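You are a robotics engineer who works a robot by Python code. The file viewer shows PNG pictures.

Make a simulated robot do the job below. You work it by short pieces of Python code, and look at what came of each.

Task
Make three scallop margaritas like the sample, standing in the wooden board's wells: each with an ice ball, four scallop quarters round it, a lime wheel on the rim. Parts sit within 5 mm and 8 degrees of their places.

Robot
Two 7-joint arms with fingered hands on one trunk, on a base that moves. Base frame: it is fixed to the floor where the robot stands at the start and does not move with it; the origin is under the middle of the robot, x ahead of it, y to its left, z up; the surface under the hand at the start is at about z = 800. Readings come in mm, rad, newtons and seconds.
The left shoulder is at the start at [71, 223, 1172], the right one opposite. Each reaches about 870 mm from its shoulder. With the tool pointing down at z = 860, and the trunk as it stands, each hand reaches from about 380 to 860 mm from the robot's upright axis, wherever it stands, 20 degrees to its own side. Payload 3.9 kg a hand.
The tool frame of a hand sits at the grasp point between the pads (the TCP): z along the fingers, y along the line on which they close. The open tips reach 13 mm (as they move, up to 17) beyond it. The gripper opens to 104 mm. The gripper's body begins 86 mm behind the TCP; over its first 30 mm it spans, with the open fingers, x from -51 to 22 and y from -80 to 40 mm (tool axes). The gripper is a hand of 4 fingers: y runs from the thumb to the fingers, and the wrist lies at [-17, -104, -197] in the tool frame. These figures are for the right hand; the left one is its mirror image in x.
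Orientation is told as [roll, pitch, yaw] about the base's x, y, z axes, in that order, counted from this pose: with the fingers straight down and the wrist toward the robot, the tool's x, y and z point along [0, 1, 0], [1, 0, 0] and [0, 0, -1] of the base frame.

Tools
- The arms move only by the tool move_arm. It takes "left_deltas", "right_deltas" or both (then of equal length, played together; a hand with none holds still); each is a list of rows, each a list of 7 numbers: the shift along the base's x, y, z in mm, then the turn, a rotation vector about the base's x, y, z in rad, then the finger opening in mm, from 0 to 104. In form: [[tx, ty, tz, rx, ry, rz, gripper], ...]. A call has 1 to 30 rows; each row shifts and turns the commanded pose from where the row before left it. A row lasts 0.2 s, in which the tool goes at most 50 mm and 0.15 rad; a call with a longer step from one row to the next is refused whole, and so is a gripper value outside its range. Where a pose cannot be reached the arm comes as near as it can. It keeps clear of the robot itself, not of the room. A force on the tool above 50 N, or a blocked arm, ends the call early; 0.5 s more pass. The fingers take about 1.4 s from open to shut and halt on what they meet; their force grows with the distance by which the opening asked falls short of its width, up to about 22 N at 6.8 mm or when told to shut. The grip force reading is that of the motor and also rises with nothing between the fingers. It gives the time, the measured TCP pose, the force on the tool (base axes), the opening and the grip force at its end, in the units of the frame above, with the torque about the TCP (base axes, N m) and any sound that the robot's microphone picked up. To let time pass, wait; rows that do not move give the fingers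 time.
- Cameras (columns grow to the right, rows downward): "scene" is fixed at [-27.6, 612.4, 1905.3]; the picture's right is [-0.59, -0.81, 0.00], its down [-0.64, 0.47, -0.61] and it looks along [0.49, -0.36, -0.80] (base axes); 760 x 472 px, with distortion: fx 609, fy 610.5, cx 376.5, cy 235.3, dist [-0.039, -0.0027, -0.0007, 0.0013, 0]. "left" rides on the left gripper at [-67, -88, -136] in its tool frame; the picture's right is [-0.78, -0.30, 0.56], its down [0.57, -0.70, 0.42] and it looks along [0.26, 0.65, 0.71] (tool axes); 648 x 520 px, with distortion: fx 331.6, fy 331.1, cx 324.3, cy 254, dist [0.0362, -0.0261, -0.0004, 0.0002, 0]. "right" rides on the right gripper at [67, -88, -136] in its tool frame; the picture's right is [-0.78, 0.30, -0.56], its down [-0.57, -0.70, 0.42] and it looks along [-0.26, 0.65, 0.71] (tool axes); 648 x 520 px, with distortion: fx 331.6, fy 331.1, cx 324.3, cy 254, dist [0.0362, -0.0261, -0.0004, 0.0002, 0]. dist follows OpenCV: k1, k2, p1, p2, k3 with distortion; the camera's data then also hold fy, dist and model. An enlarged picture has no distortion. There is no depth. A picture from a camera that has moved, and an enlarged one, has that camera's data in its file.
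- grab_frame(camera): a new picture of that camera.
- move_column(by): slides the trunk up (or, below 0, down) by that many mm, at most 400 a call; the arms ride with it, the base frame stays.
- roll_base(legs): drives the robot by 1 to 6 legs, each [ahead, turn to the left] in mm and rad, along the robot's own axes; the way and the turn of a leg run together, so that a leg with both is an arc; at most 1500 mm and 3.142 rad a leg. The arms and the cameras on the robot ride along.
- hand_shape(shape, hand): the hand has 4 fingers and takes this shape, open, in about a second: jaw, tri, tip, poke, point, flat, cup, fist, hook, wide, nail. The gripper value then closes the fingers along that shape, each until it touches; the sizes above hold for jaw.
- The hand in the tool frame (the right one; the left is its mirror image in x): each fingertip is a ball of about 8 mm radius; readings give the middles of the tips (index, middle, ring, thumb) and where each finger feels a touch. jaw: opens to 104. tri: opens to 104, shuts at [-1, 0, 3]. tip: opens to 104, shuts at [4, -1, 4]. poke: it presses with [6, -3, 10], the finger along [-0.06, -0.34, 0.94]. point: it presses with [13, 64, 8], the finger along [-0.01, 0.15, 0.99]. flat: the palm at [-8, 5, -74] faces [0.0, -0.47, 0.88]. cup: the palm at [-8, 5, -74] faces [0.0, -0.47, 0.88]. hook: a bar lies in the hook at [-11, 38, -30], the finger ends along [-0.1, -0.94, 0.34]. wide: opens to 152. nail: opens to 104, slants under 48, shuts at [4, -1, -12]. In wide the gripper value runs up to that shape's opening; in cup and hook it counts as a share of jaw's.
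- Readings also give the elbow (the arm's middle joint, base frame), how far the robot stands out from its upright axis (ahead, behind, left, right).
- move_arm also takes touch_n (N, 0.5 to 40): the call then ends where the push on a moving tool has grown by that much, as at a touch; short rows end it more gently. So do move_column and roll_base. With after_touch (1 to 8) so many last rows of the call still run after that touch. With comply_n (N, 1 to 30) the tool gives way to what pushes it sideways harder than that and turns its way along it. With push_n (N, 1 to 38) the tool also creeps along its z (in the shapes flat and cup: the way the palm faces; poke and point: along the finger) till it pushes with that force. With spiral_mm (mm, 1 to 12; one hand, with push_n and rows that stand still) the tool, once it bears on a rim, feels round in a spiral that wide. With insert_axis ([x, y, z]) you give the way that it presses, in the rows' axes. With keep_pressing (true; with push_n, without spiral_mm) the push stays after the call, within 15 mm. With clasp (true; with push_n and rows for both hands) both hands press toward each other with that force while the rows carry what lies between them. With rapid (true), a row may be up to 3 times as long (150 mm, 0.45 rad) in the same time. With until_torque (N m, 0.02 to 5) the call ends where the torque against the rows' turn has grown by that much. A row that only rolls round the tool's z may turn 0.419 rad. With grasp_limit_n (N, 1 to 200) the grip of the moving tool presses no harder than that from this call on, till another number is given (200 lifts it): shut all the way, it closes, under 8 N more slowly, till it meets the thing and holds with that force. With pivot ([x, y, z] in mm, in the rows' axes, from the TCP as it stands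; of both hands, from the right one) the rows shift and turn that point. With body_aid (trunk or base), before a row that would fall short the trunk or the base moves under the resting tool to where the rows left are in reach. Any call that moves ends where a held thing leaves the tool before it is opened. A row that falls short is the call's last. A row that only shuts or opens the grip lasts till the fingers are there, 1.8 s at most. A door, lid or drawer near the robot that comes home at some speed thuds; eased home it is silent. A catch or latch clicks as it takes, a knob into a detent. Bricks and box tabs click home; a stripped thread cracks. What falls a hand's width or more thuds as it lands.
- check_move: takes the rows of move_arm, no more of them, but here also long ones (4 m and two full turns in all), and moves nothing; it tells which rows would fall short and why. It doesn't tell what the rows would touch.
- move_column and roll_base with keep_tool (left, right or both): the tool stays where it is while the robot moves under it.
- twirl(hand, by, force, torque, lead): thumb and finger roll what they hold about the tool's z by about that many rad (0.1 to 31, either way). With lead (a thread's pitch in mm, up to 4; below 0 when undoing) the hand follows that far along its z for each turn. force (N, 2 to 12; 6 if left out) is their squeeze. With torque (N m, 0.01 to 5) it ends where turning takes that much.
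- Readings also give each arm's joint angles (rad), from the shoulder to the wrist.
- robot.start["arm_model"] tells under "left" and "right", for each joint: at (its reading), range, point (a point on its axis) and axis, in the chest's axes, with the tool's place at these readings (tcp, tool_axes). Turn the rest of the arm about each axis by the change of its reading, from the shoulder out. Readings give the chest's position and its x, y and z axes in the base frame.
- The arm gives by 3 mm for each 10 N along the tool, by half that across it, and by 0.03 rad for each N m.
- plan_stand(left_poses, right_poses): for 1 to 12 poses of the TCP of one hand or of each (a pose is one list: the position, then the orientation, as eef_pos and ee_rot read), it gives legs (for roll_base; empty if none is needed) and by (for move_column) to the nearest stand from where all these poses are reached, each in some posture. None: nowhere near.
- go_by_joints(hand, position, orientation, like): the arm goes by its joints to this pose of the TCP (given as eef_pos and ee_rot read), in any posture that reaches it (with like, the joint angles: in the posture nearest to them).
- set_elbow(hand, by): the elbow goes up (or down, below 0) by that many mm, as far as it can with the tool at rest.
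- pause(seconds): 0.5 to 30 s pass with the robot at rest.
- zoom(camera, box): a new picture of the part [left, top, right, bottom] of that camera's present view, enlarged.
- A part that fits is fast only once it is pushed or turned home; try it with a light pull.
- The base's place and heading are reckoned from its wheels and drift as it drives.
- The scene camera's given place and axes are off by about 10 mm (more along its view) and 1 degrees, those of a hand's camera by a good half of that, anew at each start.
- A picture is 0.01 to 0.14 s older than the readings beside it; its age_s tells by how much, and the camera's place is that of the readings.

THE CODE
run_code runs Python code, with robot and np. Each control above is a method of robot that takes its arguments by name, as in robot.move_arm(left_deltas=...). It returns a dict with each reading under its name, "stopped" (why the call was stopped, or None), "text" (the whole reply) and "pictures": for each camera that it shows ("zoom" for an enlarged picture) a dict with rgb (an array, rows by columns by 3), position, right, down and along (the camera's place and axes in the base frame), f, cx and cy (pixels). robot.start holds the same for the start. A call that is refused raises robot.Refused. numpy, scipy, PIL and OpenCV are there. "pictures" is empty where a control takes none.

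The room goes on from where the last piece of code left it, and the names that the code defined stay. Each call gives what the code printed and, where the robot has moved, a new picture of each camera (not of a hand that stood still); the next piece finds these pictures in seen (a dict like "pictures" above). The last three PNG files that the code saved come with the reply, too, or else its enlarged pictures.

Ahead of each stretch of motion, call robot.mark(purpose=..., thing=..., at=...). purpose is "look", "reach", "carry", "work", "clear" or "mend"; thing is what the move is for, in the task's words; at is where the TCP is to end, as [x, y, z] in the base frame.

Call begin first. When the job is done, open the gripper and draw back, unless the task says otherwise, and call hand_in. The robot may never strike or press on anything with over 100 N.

Request:
begin()

```text
The code runs in /workdir/runs/start0.
t: 0.0
left_eef_pos: [434.0, 423.4, 1104.9]
left_ee_rot: [0.0, 0.001, 0.0]
left_force: [-0.4, -0.1, -0.5]
left_wrist_torque: [0.03, -0.01, -0.01]
left_grip_width: 103.7
left_grip_force: 0.1
left_shape: jaw
left_fingertips: [[-12.5, 58.3, 2.7], [11.1, 60.6, 3.7], [35.5, 60.4, 1.1], [0.5, -60.2, 0.8]]
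left_joint angles: [0.054, 0.993, 0.623, 2.314, 1.171, -1.848, 0.363]
left_elbow: [107.4, 473.5, 1032.8]
right_eef_pos: [604.2, 43.8, 1105.8]
right_ee_rot: [0.001, -0.001, 0.003]
right_force: [-0.5, -0.1, 0.1]
right_wrist_torque: [-0.02, -0.01, -0.01]
right_grip_width: 103.6
right_grip_force: 0.1
right_shape: jaw
right_fingertips: [[12.2, 59.0, 2.9], [-11.1, 60.2, 4.2], [-35.2, 59.2, 0.2], [-0.3, -60.8, 0.9]]
right_joint angles: [1.696, 0.696, -1.173, 1.405, -1.939, 1.454, -2.072]
right_elbow: [364.4, -284.3, 1265.2]
trunk travel left (down, up): [-625.0, 315.0]
robot x, y, heading: [-2.1, -0.2, 0.002]
stands out: [682.0, 235.0, 550.0, 353.0]
chest position: [0.6, 0.6, 1172.5]
chest axes: [[1.0, 0.0, -0.0002], [0.0, 1.0, -0.0001], [0.0002, 0.0001, 1.0]]
at 0 s; pictures: scene, right, left
```

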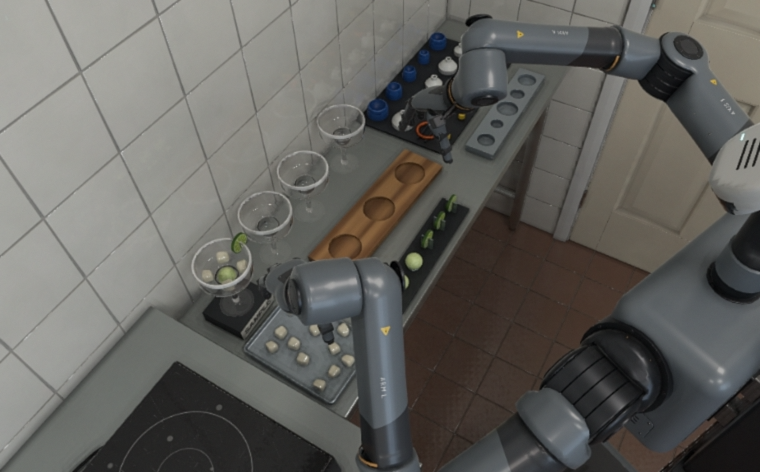

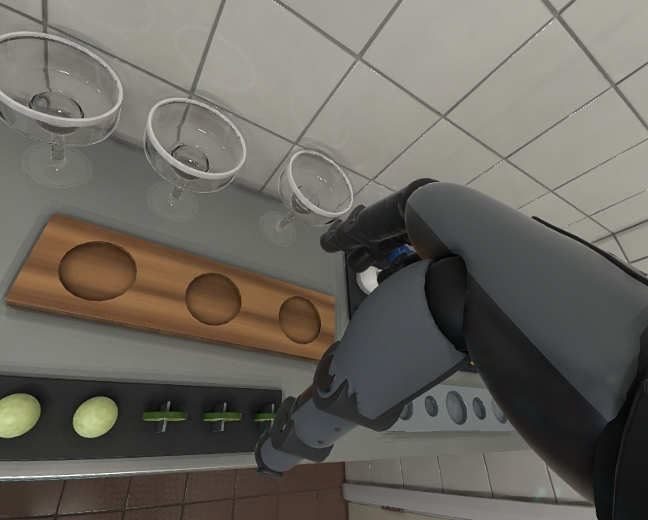

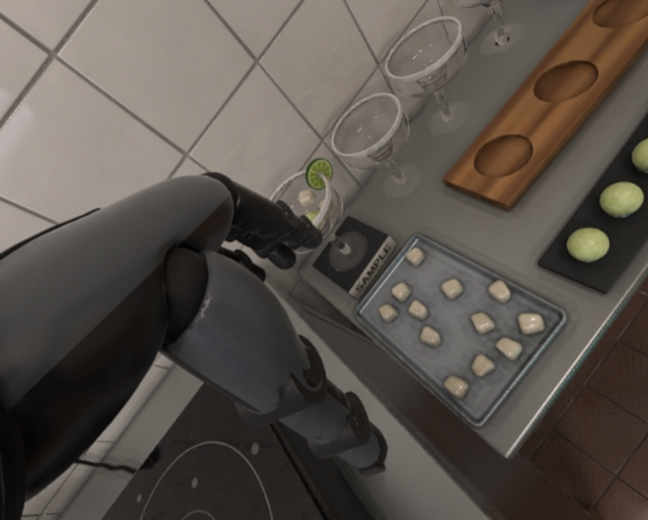

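```python
import numpy as np, cv2, json
from PIL import Image
print(robot.start.keys())
for k,v in robot.start['pictures'].items():
    print(k,{a:b for a,b in v.items() if a!='rgb'})
print(robot.start['arm_model'])
z=robot.zoom('scene',[170,200,310,340])
print(z.keys()); print({a:b for a,b in z['pictures']['zoom'].items() if a!='rgb'}, z['pictures']['zoom']['rgb'].shape)
z2=robot.zoom('left',[250,140,410,300])
z3=robot.zoom('scene',[290,130,490,330])
```

```text
dict_keys(['stopped', 'text', 't', 'left_eef_pos', 'left_ee_rot', 'left_force', 'left_wrist_torque', 'left_grip_width', 'left_grip_force', 'left_shape', 'left_fingertips', 'left_joint angles', 'left_elbow', 'right_eef_pos', 'right_ee_rot', 'right_force', 'right_wrist_torque', 'right_grip_width', 'right_grip_force', 'right_shape', 'right_fingertips', 'right_joint angles', 'right_elbow', 'trunk travel left (down, up)', 'robot x, y, heading', 'stands out', 'chest position', 'chest axes', 'pictures', 'arm_model'])
scene {'position': array([ -27.6,  612.4, 1905.3]), 'right': array([-0.5892, -0.808 ,  0.    ]), 'down': array([-0.6432,  0.469 , -0.6053]), 'along': array([ 0.4891, -0.3566, -0.796 ]), 'f': 609.0, 'cx': 376.5, 'cy': 235.3, 'fy': 610.5, 'dist': array([-0.039 , -0.0027, -0.0007,  0.0013,  0.    ]), 'model': 'radial', 'age_s': 0.069}
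right {'position': array([ 516.2,  111.1, 1243.4]), 'right': array([ 0.2966, -0.7755,  0.5574]), 'down': array([-0.7012, -0.573 , -0.4241]), 'along': array([ 0.6483, -0.2651, -0.7138]), 'f': 331.6, 'cx': 324.3, 'cy': 254.0, 'fy': 331.1, 'dist': array([ 0.0362, -0.0261, -0.0004,  0.0002,  0.    ]), 'model': 'radial', 'age_s': 0.044}
left {'position': array([ 344.6,  356.8, 1241.3]), 'right': array([-0.2964, -0.7757, -0.5572]), 'down': array([-0.7022,  0.5725, -0.4234]), 'along': array([ 0.6474,  0.2657, -0.7143]), 'f': 331.6, 'cx': 324.3, 'cy': 254.0, 'fy': 331.1, 'dist': array([ 0.0362, -0.0261, -0.0004,  0.0002,  0.    ]), 'model': 'radial', 'age_s': 0.026}
{'left': {'at': [0.05358, 0.99274, 0.62361, 2.31466, 1.17112, -1.84743, 0.36285], 'range': [[-1.15192, 2.96706], [-0.40143, 2.56563], [-2.56563, 2.56563], [0.03491, 2.51327], [-2.86234, 2.86234], [-2.00713, 2.00713], [-3.00197, 3.00197]], 'point': [[69.8, 153.4, 0.1], [70.9, 222.9, 0.1], [74.5, 295.5, -47.2], [106.4, 474.1, -141.7], [183.6, 461.4, -60.2], [329.4, 439.8, 129.0], [362.5, 439.8, 85.1]], 'axis': [[0.0001, -0.9553, -0.2957], [0.9986, -0.0158, 0.0514], [-0.0413, -0.8373, 0.5452], [0.611, -0.4529, -0.6492], [-0.5538, 0.3415, -0.7594], [-0.2834, -0.9349, -0.2138], [-0.602, -0.0001, 0.7985]], 'slides': [False, False, False, False, False, False, False], 'tcp': [433.9, 423.0, -67.5], 'tool_axes': [[0.0, 1.0, 0.0001], [1.0, 0.0, 0.0002], [0.0002, 0.0001, -1.0]]}, 'right': {'at': [1.69611, 0.69639, -1.17251, 1.40551, -1.93889, 1.45368, -2.07153], 'range': [[-1.15192, 2.96706], [-0.40143, 2.56563], [-2.56563, 2.56563], [0.03491, 2.51327], [-2.86234, 2.86234], [-2.00713, 2.00713], [-3.00197, 3.00197]], 'point': [[69.8, -153.7, 0.1], [90.2, -216.4, 22.1], [169.6, -245.4, 41.6], [363.9, -285.2, 91.7], [438.5, -204.6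, 118.7], [499.9, 26.8, 131.1], [533.0, 26.8, 87.2]], 'axis': [[-0.0001, -0.9554, 0.2954], [0.1251, -0.2931, -0.9479], [0.9152, -0.3348, 0.2243], [-0.2639, -0.0773, 0.9615], [0.451, 0.8712, 0.1938], [-0.7006, 0.4801, -0.5279], [0.6019, 0.0002, -0.7986]], 'slides': [False, False, False, False, False, False, False], 'tcp': [604.3, 43.7, -65.4], 'tool_axes': [[-0.0001, 1.0, 0.0002], [1.0, 0.0001, 0.0001], [0.0001, 0.0002, -1.0]]}}
Traceback (most recent call last):
  File "code1", line 8, in <module>
    z=robot.zoom('scene',[170,200,310,340])
TypeError: Robot.__getattr__.<locals>.call() takes 0 positional arguments but 2 were given
at 0 s; pictures: none, as the robot has not moved
```

```python
def zoom(cam,box):
    z=robot.zoom(camera=cam,box=box); return z['pictures']['zoom']
z=zoom('scene',[170,200,310,340])
print({a:b for a,b in z.items() if a!='rgb'}, z['rgb'].shape)
z2=zoom('left',[250,140,410,300])
z3=zoom('scene',[290,130,490,330])
```

```text
{'position': array([ -27.6,  612.4, 1905.3]), 'right': array([-0.5892, -0.808 ,  0.    ]), 'down': array([-0.6432,  0.469 , -0.6053]), 'along': array([ 0.4891, -0.3566, -0.796 ]), 'f': 2048.1, 'cx': 841.7, 'cy': 118.8, 'age_s': 0.069} (473, 760, 3)
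at 0 s; pictures: 002_zoom.png, 003_zoom.png, 004_zoom.png
```

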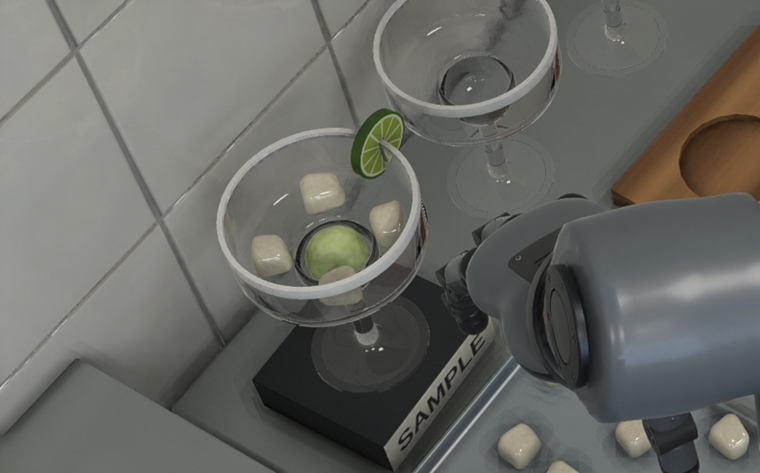

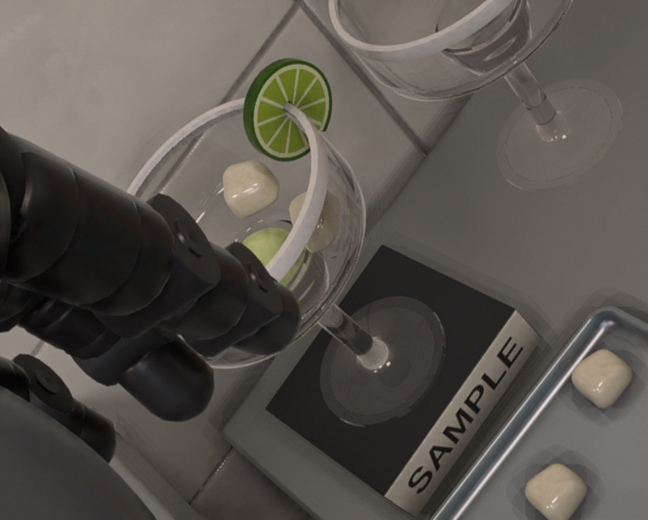

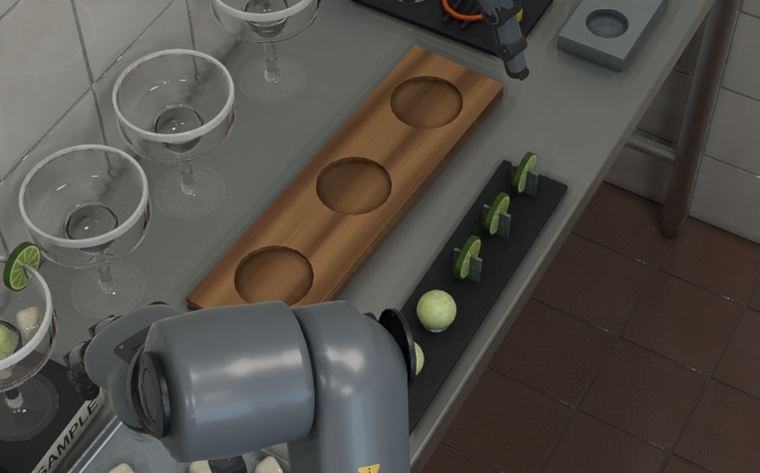

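```python
Z={}
Z['s_sample']=zoom('scene',[182,220,272,300])
Z['r_limes']=zoom('right',[130,370,290,470])
Z['s_limes']=zoom('scene',[395,185,475,275])
```

```text
at 0 s; pictures: 005_zoom.png, 006_zoom.png, 007_zoom.png
```

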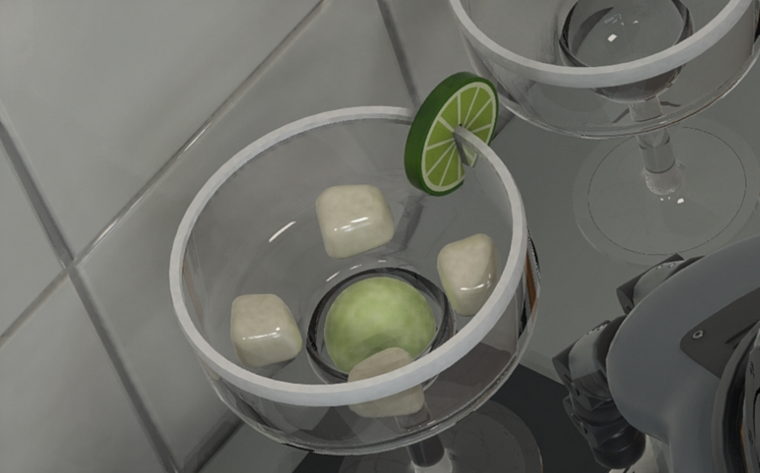

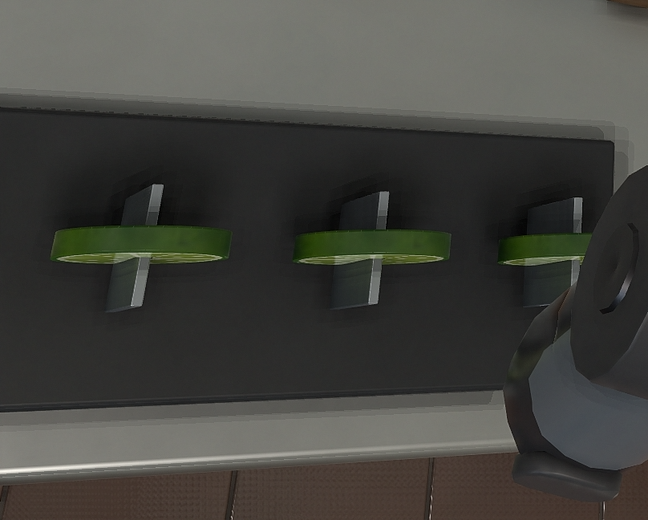

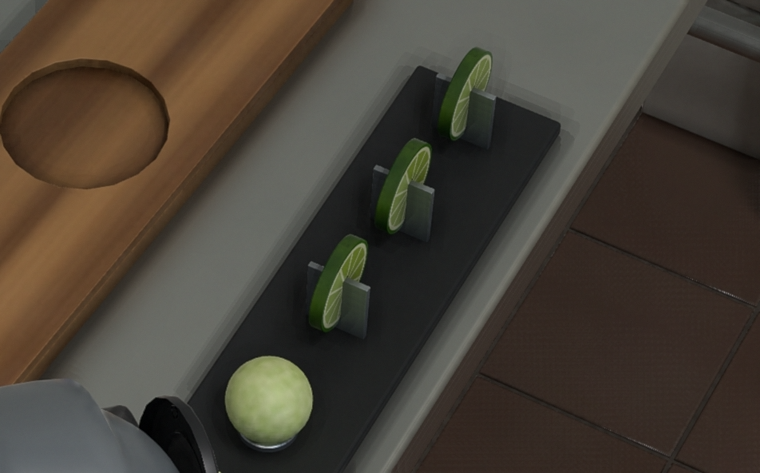

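```python
Z['r_g1']=zoom('right',[0,20,180,200])
Z['r_g23']=zoom('right',[130,80,370,260])
Z['l_tray']=zoom('left',[345,225,585,435])
```

```text
at 0 s; pictures: 008_zoom.png, 009_zoom.png, 010_zoom.png
```

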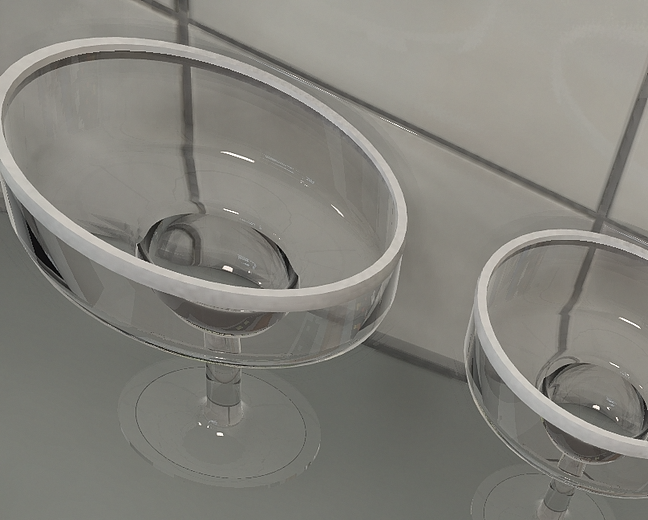

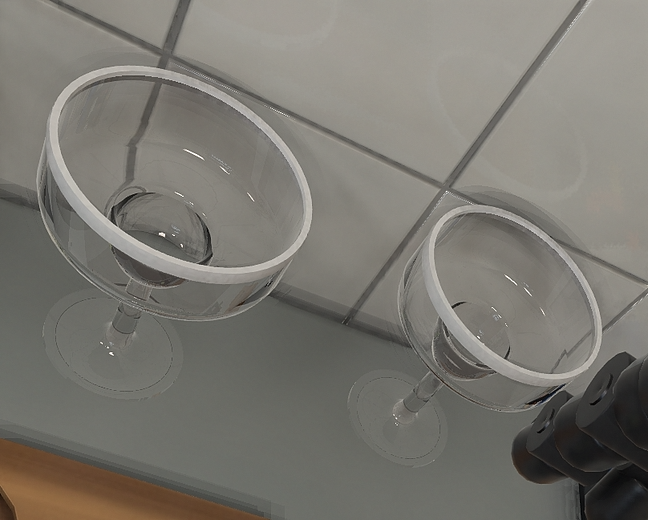

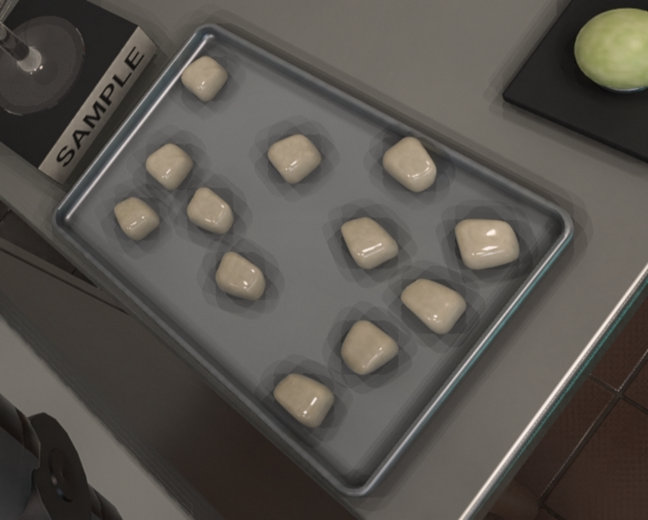

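```python
S0=robot.start['pictures']
def K(p): return np.array([[p['f'],0,p['cx']],[0,p.get('fy',p['f']),p['cy']],[0,0,1.]])
def Rm(p):
    R=np.array([p['right'],p['down'],p['along']],float)
    u,s,vt=np.linalg.svd(R); return u@vt
def ray(p,uv):
    uv=np.array(uv,float).reshape(-1,1,2)
    d=p.get('dist',None)
    n=cv2.undistortPoints(uv,K(p),None if d is None else np.array(d,float)).reshape(-1,2)
    r=np.c_[n,np.ones(len(n))]@Rm(p)
    return r/np.linalg.norm(r,axis=1,keepdims=True)
def proj(p,P):
    P=np.array(P,float).reshape(-1,3)
    c=(P-p['position'])@Rm(p).T
    d=p.get('dist',None)
    uv,_=cv2.projectPoints(c,np.zeros(3),np.zeros(3),K(p),None if d is None else np.array(d,float))
    return uv.reshape(-1,2)
def onz(p,uv,z):
    r=ray(p,uv); o=np.array(p['position'],float)
    return o+r*((z-o[2])/r[:,2])[:,None]
def tri(obs):
    A=np.zeros((3,3));b=np.zeros(3);L=[]
    for p,uv in obs:
        r=ray(p,uv)[0];M=np.eye(3)-np.outer(r,r);A+=M;b+=M@p['position'];L.append((M,p['position']))
    X=np.linalg.solve(A,b)
    return X,[round(float(np.linalg.norm(M@(X-o))),1) for M,o in L]
np.set_printoptions(precision=1,suppress=True,linewidth=160)
Z['l_q1']=zoom('left',[455,270,555,370])
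Z['l_q2']=zoom('left',[370,240,470,350])
Z['s_q']=zoom('scene',[255,315,365,400])
```

```text
at 0 s; pictures: 011_zoom.png, 012_zoom.png, 013_zoom.png
```

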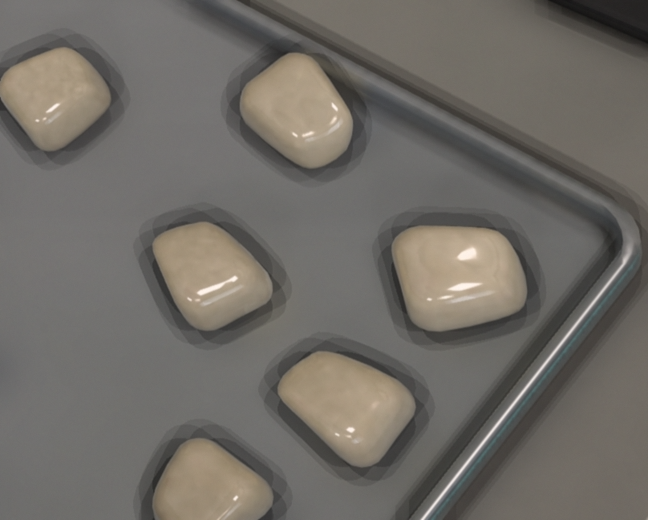

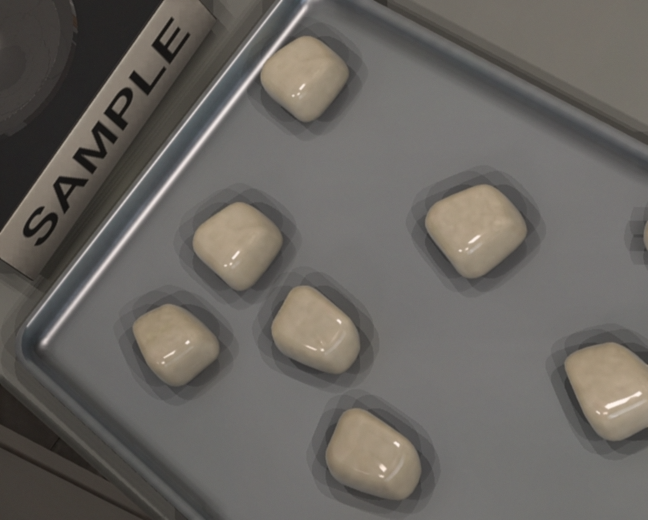

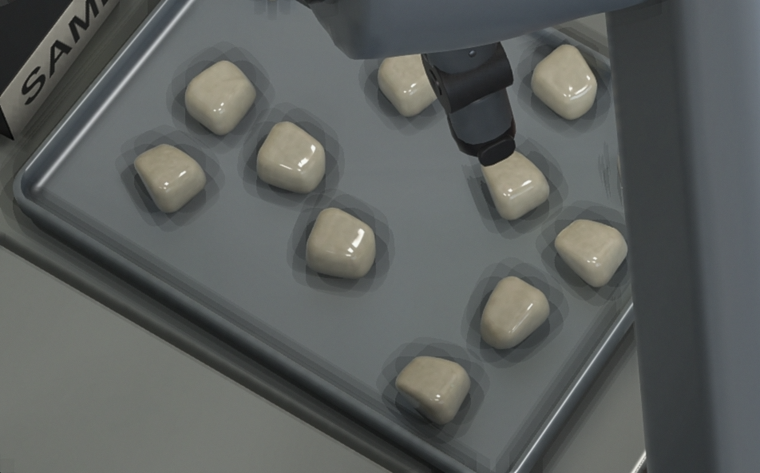

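```python
import pickle
def mosaic(cam,box,scale=4):
    # returns an undistorted pinhole picture of box at the given scale
    l,t,r,b=box
    W,H=(760,472) if cam=='scene' else (648,520)
    tw,th=W/scale,H/scale
    tiles=[]
    nx=int(np.ceil((r-l)/(tw*0.9))); ny=int(np.ceil((b-t)/(th*0.9)))
    for j in range(ny):
        for i in range(nx):
            x0=l+((r-l-tw)*i/(nx-1) if nx>1 else (r-l-tw)/2); y0=t+((b-t-th)*j/(ny-1) if ny>1 else (b-t-th)/2)
            x0=min(max(x0,0),W-tw); y0=min(max(y0,0),H-th)
            tiles.append(zoom(cam,[int(round(x0)),int(round(y0)),int(round(x0+tw)),int(round(y0+th))]))
    f0,cx0,cy0=(609,376.5,235.3) if cam=='scene' else (331.6,324.3,254)
    f=f0*scale; cx=(cx0-l)*scale; cy=(cy0-t)*scale
    w,h=int((r-l)*scale),int((b-t)*scale)
    out=np.zeros((h,w,3),np.float32); wt=np.zeros((h,w),np.float32)
    for z in tiles:
        s=f/z['f']; M=np.array([[s,0,cx-s*z['cx']],[0,s,cy-s*z['cy']]])
        hh,ww=z['rgb'].shape[:2]
        m=np.minimum.outer(np.minimum(np.arange(hh),np.arange(hh)[::-1]),np.minimum(np.arange(ww),np.arange(ww)[::-1])).astype(np.float32)
        m=np.clip(m-2,0,30)**2
        im=cv2.warpAffine(z['rgb'].astype(np.float32),M,(w,h),flags=cv2.INTER_CUBIC); mm=cv2.warpAffine(m,M,(w,h))
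        out+=im*mm[...,None]; wt+=mm
    out=np.clip(out/np.maximum(wt,1e-6)[...,None],0,255).astype(np.uint8)
    z=tiles[0]
    return dict(rgb=out,position=z['position'],right=z['right'],down=z['down'],along=z['along'],f=f,cx=cx,cy=cy,cam=cam)
M={}
M['s']=mosaic('scene',[170,90,490,430],4)
M['l']=mosaic('left',[260,0,648,440],4)
M['r']=mosaic('right',[0,20,400,480],4)
for k in M: Image.fromarray(M[k]['rgb']).save(f'm_{k}.png'); print(M[k]['rgb'].shape)
```

```text
(1360, 1280, 3)
(1760, 1552, 3)
(1840, 1600, 3)
at 0 s; pictures: m_s.png, m_l.png, m_r.png
```

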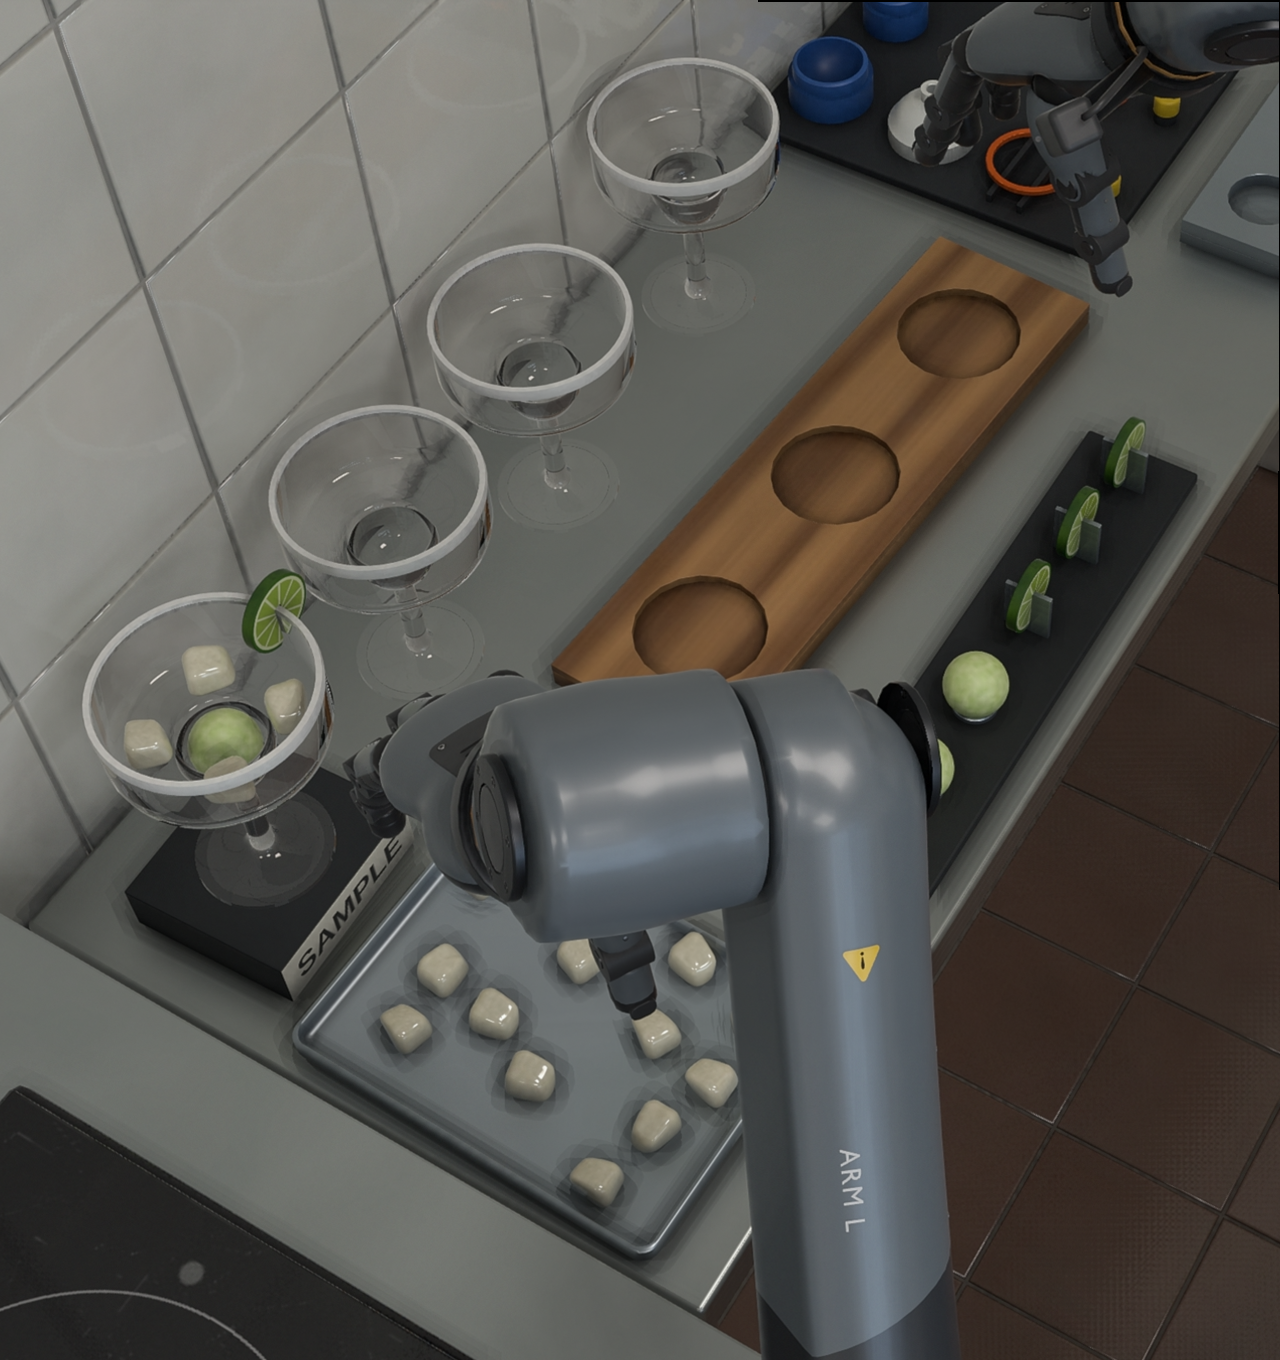

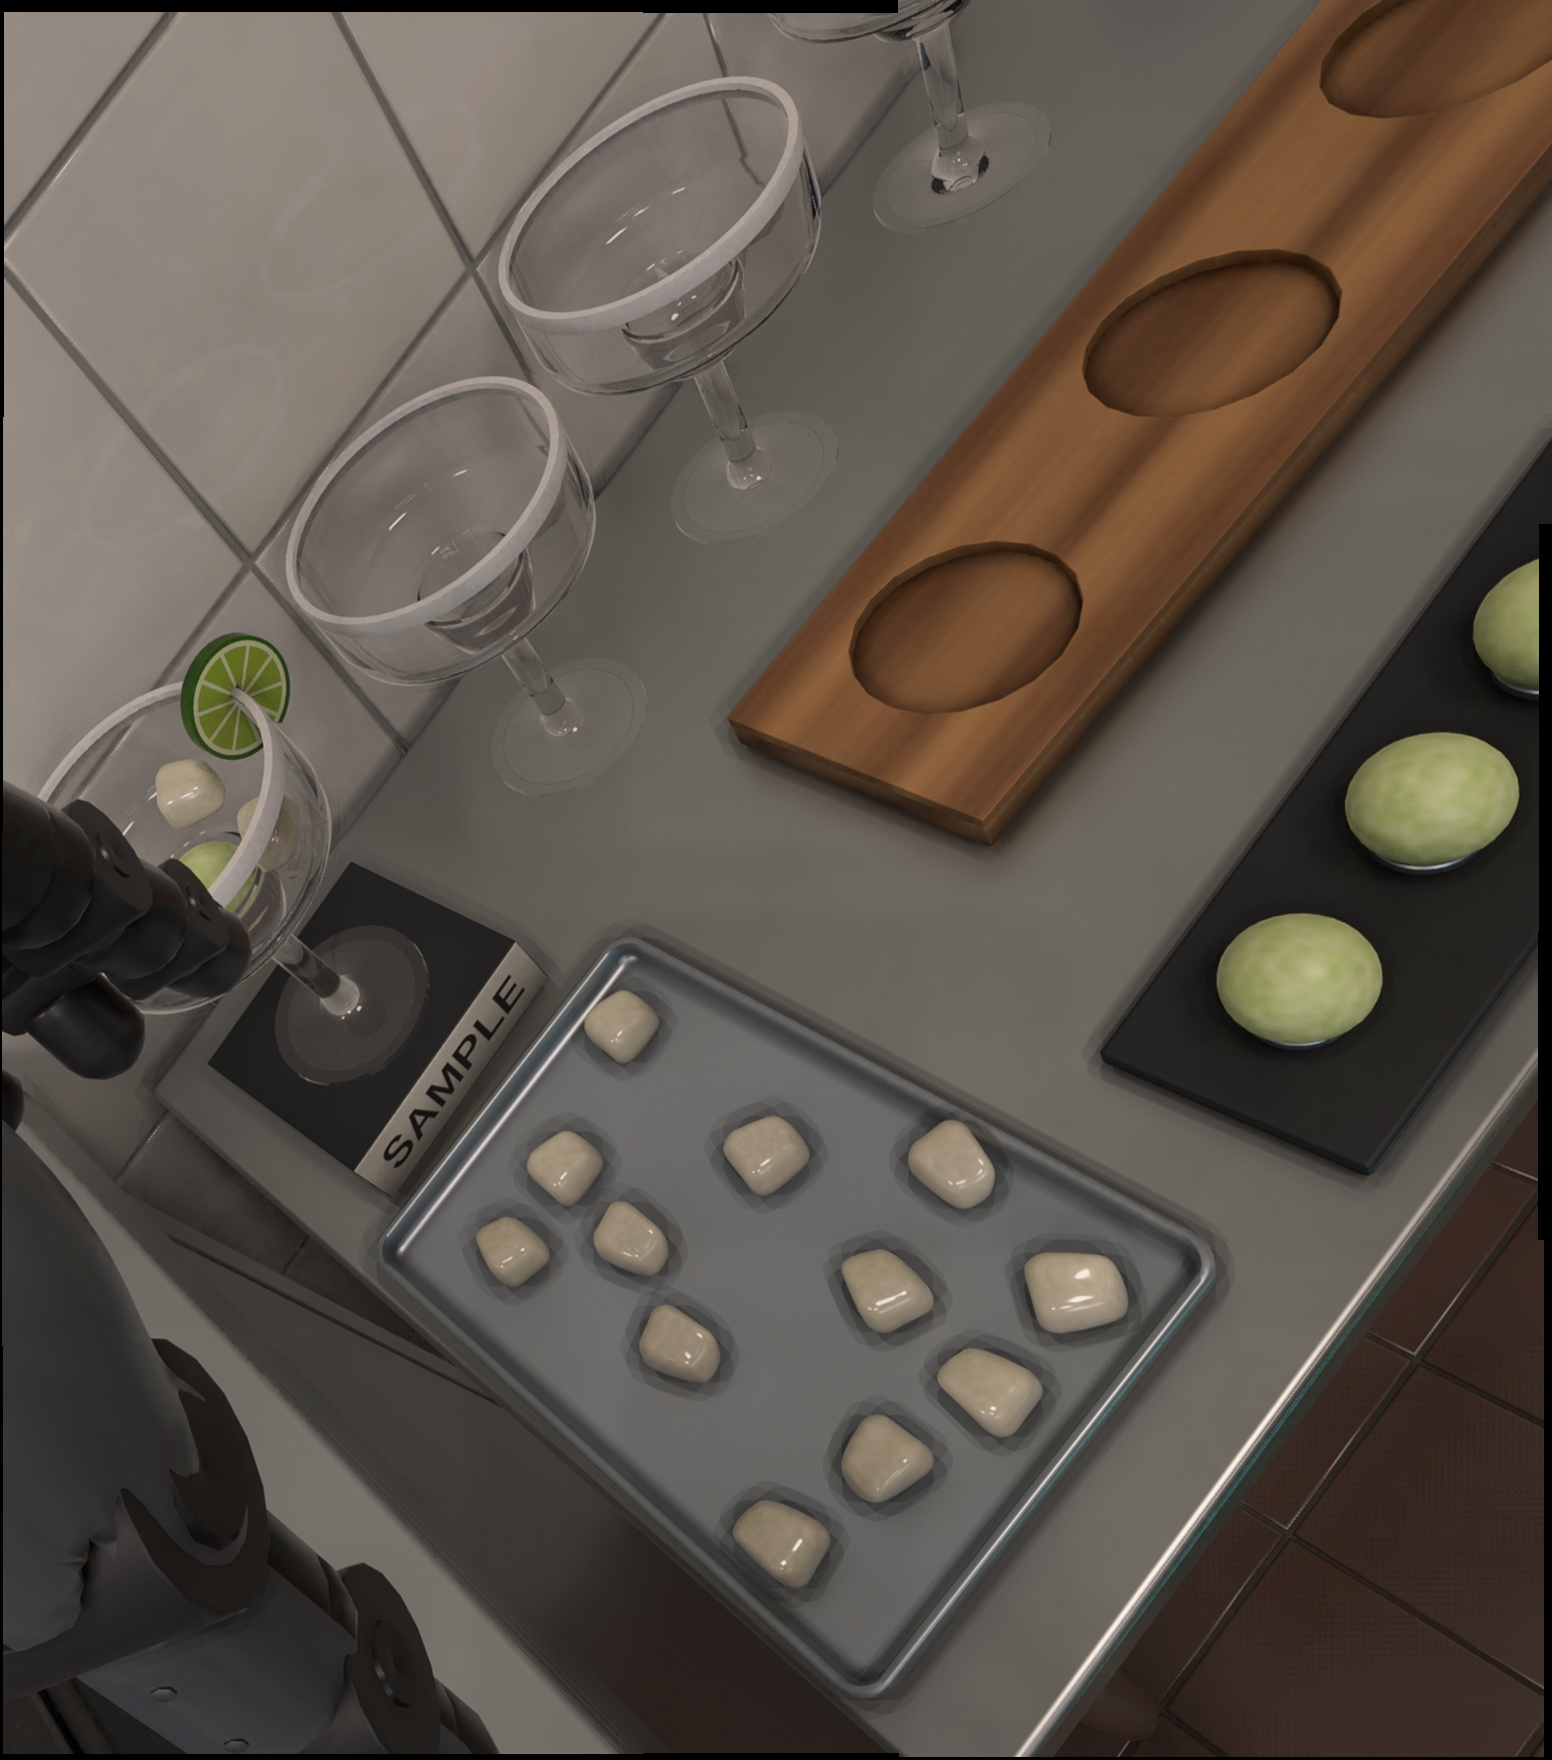

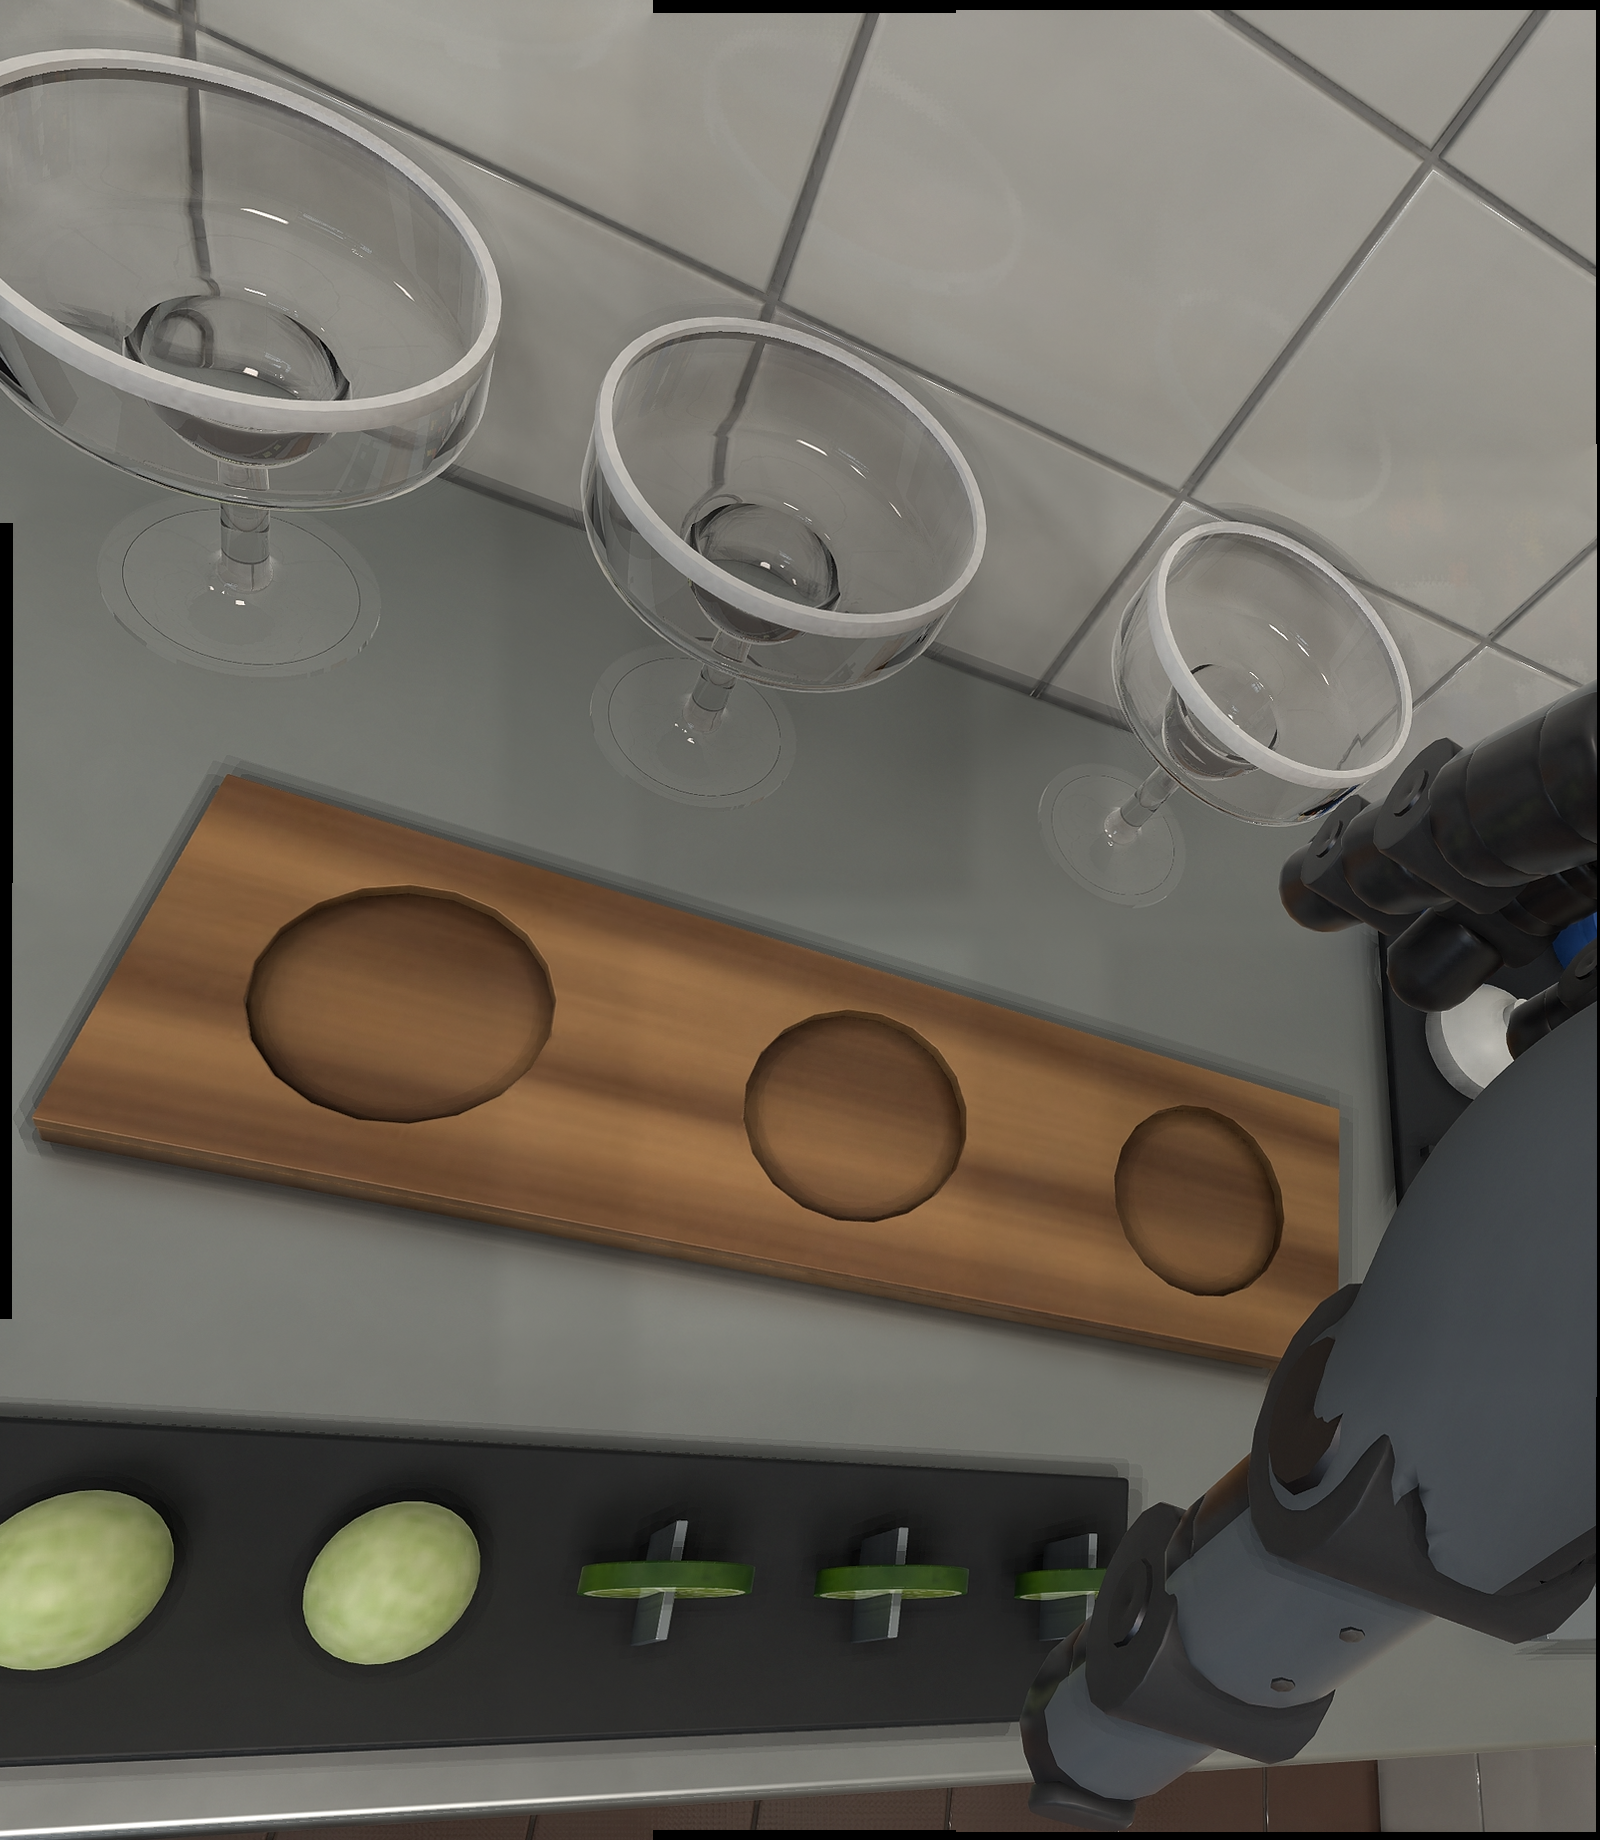

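```python
PTS={
'bA':{'s':(553,667),'l':(729,718),'r':(228,774)},
'bB':{'l':(985,822),'r':(34,1117)},
'bC':{'s':(941,237),'r':(1339,1108)},
'slFR':{'s':(1091,431),'r':(1127,1478)},
'pFL':{'s':(125,892),'l':(208,1062)},
'pNL':{'s':(281,972),'l':(355,1170)},
'w1':{'s':(700,628),'l':(966,627),'r':(400,1003)},
'w2':{'s':(835,474),'l':(1212,333),'r':(855,1115)},
'w3':{'s':(959,333),'r':(1199,1200)},
'g0':{'s':(205,692)},
'g1':{'s':(378,490),'l':(425,502)},
'g2':{'s':(531,320),'l':(652,203),'r':(790,472)},
'g3':{'s':(683,125),'r':(1280,650)},
'ball3':{'s':(975,685),'r':(391,1582)},
'ball2':{'l':(1432,799),'r':(65,1580)},
'lime0':{'s':(282,610),'l':(237,690)},
'lime1':{'s':(1030,595),'r':(667,1580)},
'lime2':{'s':(1079,523),'r':(892,1583)},
'q1':{'s':(443,970),'l':(565,1167)},
'q2':{'s':(598,1181),'l':(782,1543)},
'q3':{'s':(692,958),'l':(951,1163)},
}
for k,v in PTS.items():
    if len(v)>1: print(k,*tri([(M[c],uv) for c,uv in v.items()]))
for c,pts in {'s':[(145,281),(343,91),(391,305),(550,142),(17,698),(52,20)],'l':[(5,255),(249,563),(474,266)],'r':[(190,28),(772,303),(1183,497),(1434,160),(1488,640)]}.items():
    for uv in pts:
        r=ray(M[c],uv)[0];o=M[c]['position']; print(c,uv,o+r*(800-o[0])/r[0])
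```

```text
bA [702.9 279.4 809.9] [14.6, 9.8, 6.0]
bB [608.8 245.2 806.7] [2.4, 2.4]
bC [820.4 -89.3 827.1] [8.0, 8.0]
slFR [674.4 -94.  764.4] [6.3, 6.3]
pFL [679.8 530.8 852. ] [10.6, 10.6]
pNL [596.9 490.9 849.2] [10.8, 10.8]
w1 [672.1 200.5 811.6] [11.7, 8.2, 3.9]
w2 [717.3  73.4 811.4] [11.1, 7.6, 3.8]
w3 [768.3 -62.6 796.8] [6.9, 6.9]
g1 [726.  336.3 970.5] [3.6, 3.6]
g2 [811.7 203.3 943.1] [8.3, 5.6, 5.1]
g3 [879.2  52.9 950.6] [4.9, 4.9]
ball3 [546.  101.5 807.9] [7.0, 7.0]
ball2 [527.7 164.8 819.6] [2.4, 2.4]
lime0 [669.4 415.2 999. ] [5.8, 5.8]
lime1 [571.7  42.8 815.5] [7.0, 7.0]
lime2 [598.6 -16.9 807.5] [6.3, 6.3]
q1 [559.3 425.3 834.9] [11.0, 11.0]
q2 [433.  424.5 805.4] [11.9, 11.9]
q3 [500.8 322.1 815.9] [11.3, 11.3]
s (145, 281) [ 800.   399.6 1090.8]
s (343, 91) [ 800.   285.1 1146.5]
s (391, 305) [ 800.   283.1 1003.1]
s (550, 142) [ 800.   181.7 1059.1]
s (17, 698) [800.  529.1 861.1]
s (52, 20) [ 800.   403.7 1246.2]
l (5, 255) [ 800.   391.7 1090.9]
l (249, 563) [800.  395.2 951.2]
l (474, 266) [800.  272.3 982.5]
r (190, 28) [800.  360.7 957. ]
r (772, 303) [ 800.   214.5 1003.4]
r (1183, 497) [ 800.   108.2 1037.1]
r (1434, 160) [ 800.   108.5 1137. ]
r (1488, 640) [ 800.    27.8 1062.9]
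at 0 s; pictures: none, as the robot has not moved
```

```python
from scipy.optimize import least_squares
from scipy.spatial.transform import Rotation as Rot
CAL={'scene':np.zeros(6),'left':np.zeros(6),'right':np.zeros(6)}
def corr(p,c=None):
    c=CAL[p['cam']] if c is None else c
    R=Rm(p); q=dict(p)
    q['position']=np.array(p['position'],float)+c[:3]@R
    R2=Rot.from_rotvec(np.radians(c[3:])).as_matrix().T@R
    q['right'],q['down'],q['along']=R2
    return q
def pj(q,P):
    P=np.array(P,float).reshape(-1,3)
    c=(P-q['position'])@np.array([q['right'],q['down'],q['along']]).T
    return c[:,:2]/c[:,2:]*q['f']+[q['cx'],q['cy']]
# well edges by contour search
def edge_refine(img,pts,nrm,half=8,sign=0,chan=None):
    g=img.astype(np.float32)
    g=g.mean(2) if chan is None else chan(g)
    g=cv2.GaussianBlur(g,(0,0),0.8)
    ts=np.arange(-half,half+0.01,0.25); out=[];st=[]
    for p,n in zip(pts,nrm):
        xy=p[None]+ts[:,None]*n[None]
        v=cv2.remap(g,xy[:,0].astype(np.float32)[None],xy[:,1].astype(np.float32)[None],cv2.INTER_LINEAR)[0]
        d=np.gradient(cv2.GaussianBlur(v[None],(0,0),2)[0])*4
        d=np.abs(d) if sign==0 else d*sign
        i=np.argmax(d); out.append(xy[i]); st.append(d[i])
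    return np.array(out),np.array(st)
PTS.update({'t1':{'s':(145,281),'l':(5,255)},'t2':{'s':(391,305),'r':(772,303)}, })
def crop(p,c,h=40,s=4):
    x,y=int(round(c[0])),int(round(c[1]))
    im=cv2.copyMakeBorder(p['rgb'],h,h,h,h,cv2.BORDER_CONSTANT)[y:y+2*h,x:x+2*h]
    im=cv2.resize(im,None,fx=s,fy=s,interpolation=cv2.INTER_CUBIC)
    cv2.drawMarker(im,(int((h+c[0]-x+.5)*s),int((h+c[1]-y+.5)*s)),(255,0,0),cv2.MARKER_CROSS,10,1)
    return im
def sheet(ims,n,name):
    h=max(i.shape[0] for i in ims);w=max(i.shape[1] for i in ims)
    out=np.zeros((h*int(np.ceil(len(ims)/n)),w*n,3),np.uint8)
    for k,i in enumerate(ims): out[k//n*h:k//n*h+i.shape[0],k%n*w:k%n*w+i.shape[1]]=i
    Image.fromarray(out).save(name)
use=['bA','bB','bC','slFR','pFL','pNL','lime0','t1']
def ba0(x):
    cs={'s':x[:6],'l':x[6:12],'r':x[12:18]}; Q={k:corr(M[k],cs[k]) for k in cs}
    res=[x[:3]/[8,8,15],x[3:6]/0.8,x[6:9]/4,x[9:12]/0.45,x[12:15]/4,x[15:18]/0.45]
    P=x[18:].reshape(-1,3)
    for k,X in zip(names,P):
        sg=1.0 if k in use else 4.0
        for c,uv in PTS[k].items(): res.append((pj(Q[c],X)[0]-uv)/sg)
    zb=[P[names.index(k)][2] for k in ['bA','bB','bC','w1','w2','w3']]
    res.append((np.array(zb)-np.mean(zb))/0.5)
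    res.append([(P[names.index('pFL')][2]-P[names.index('pNL')][2])/0.5])
    return np.concatenate(res)
names=[k for k in PTS if len(PTS[k])>1 and k not in('g1','g2','g3','t2')]
x0=np.r_[np.zeros(18),np.concatenate([tri([(M[c],uv) for c,uv in PTS[k].items()])[0] for k in names])]
r=least_squares(ba0,x0,loss='soft_l1')
np.set_printoptions(precision=2)
print(r.cost,r.x[:18].reshape(3,6))
for c,i in zip(['scene','left','right'],range(3)): CAL[c]=r.x[6*i:6*i+6]
Q={k:corr(M[k]) for k in M}
for k,X in zip(names,r.x[18:].reshape(-1,3)): print(k,X,[pj(Q[c],X)[0]-uv for c,uv in PTS[k].items()])
for k in ('g1','g2','g3','t2'): print(k,*tri([(Q[c],uv) for c,uv in PTS[k].items()]))
```

```text
5.593308886703997 [[ 1.51 -3.6  -4.53  0.27 -0.68  0.98]
 [ 2.14  0.7   1.22 -0.15  0.21  0.02]
 [-0.2  -1.57 -1.37 -0.07 -0.07  0.02]]
bA [710.45 281.97 807.47] [array([-0.41, -0.32]), array([ 0.21, -0.04]), array([-0.12,  0.09])]
bB [606.47 245.56 807.41] [array([-0.04, -0.26]), array([-0.11,  0.04])]
bC [845.09 -98.79 807.5 ] [array([ 0.03, -0.2 ]), array([-0.13,  0.04])]
slFR [665.44 -72.32 800.85] [array([-0.33,  0.04]), array([0.1 , 0.15])]
pFL [715.05 539.79 820.77] [array([-0.12, -0.21]), array([0.14, 0.19])]
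pNL [624.51 497.59 820.75] [array([0.25, 0.37]), array([-0.22, -0.28])]
w1 [678.29 202.75 807.61] [array([2.07, 6.12]), array([-1.48,  2.95]), array([ 3.29, -0.13])]
w2 [723.84  73.88 807.56] [array([2.57, 4.02]), array([-1.46,  0.7 ]), array([ 2.01, -0.11])]
w3 [769.7  -54.83 807.52] [array([1.36, 2.76]), array([ 0.86, -1.35])]
ball3 [549.69 108.29 821.93] [array([2.09, 0.25]), array([-0.26, -0.79])]
ball2 [525.65 165.59 819.72] [array([2.32, 0.77]), array([-0.34, -2.39])]
lime0 [711.59 416.52 968.26] [array([ 0.1 , -0.44]), array([-0.02,  0.29])]
lime1 [573.72  52.02 833.16] [array([-0., -0.]), array([0., 0.])]
lime2 [597.42  -3.75 831.43] [array([ 0.41, -0.03]), array([-0.1 , -0.17])]
q1 [585.58 428.63 803.26] [array([0.32, 0.51]), array([-0.23, -0.35])]
q2 [441.03 428.28 805.35] [array([-0.11, -0.06]), array([0.06, 0.03])]
q3 [511.8  323.89 808.32] [array([0.48, 0.27]), array([-0.25, -0.15])]
t1 [ 848.9   394.08 1069.84] [array([-0.08,  0.12]), array([ 0.04, -0.09])]
g1 [784.   328.56 926.28] [0.6, 0.6]
g2 [826.18 203.26 936.26] [3.0, 2.8, 1.6]
g3 [909.62  47.07 934.37] [1.4, 1.4]
t2 [902.42 253.03 918.82] [1.0, 1.0]
at 0 s; pictures: none, as the robot has not moved
```

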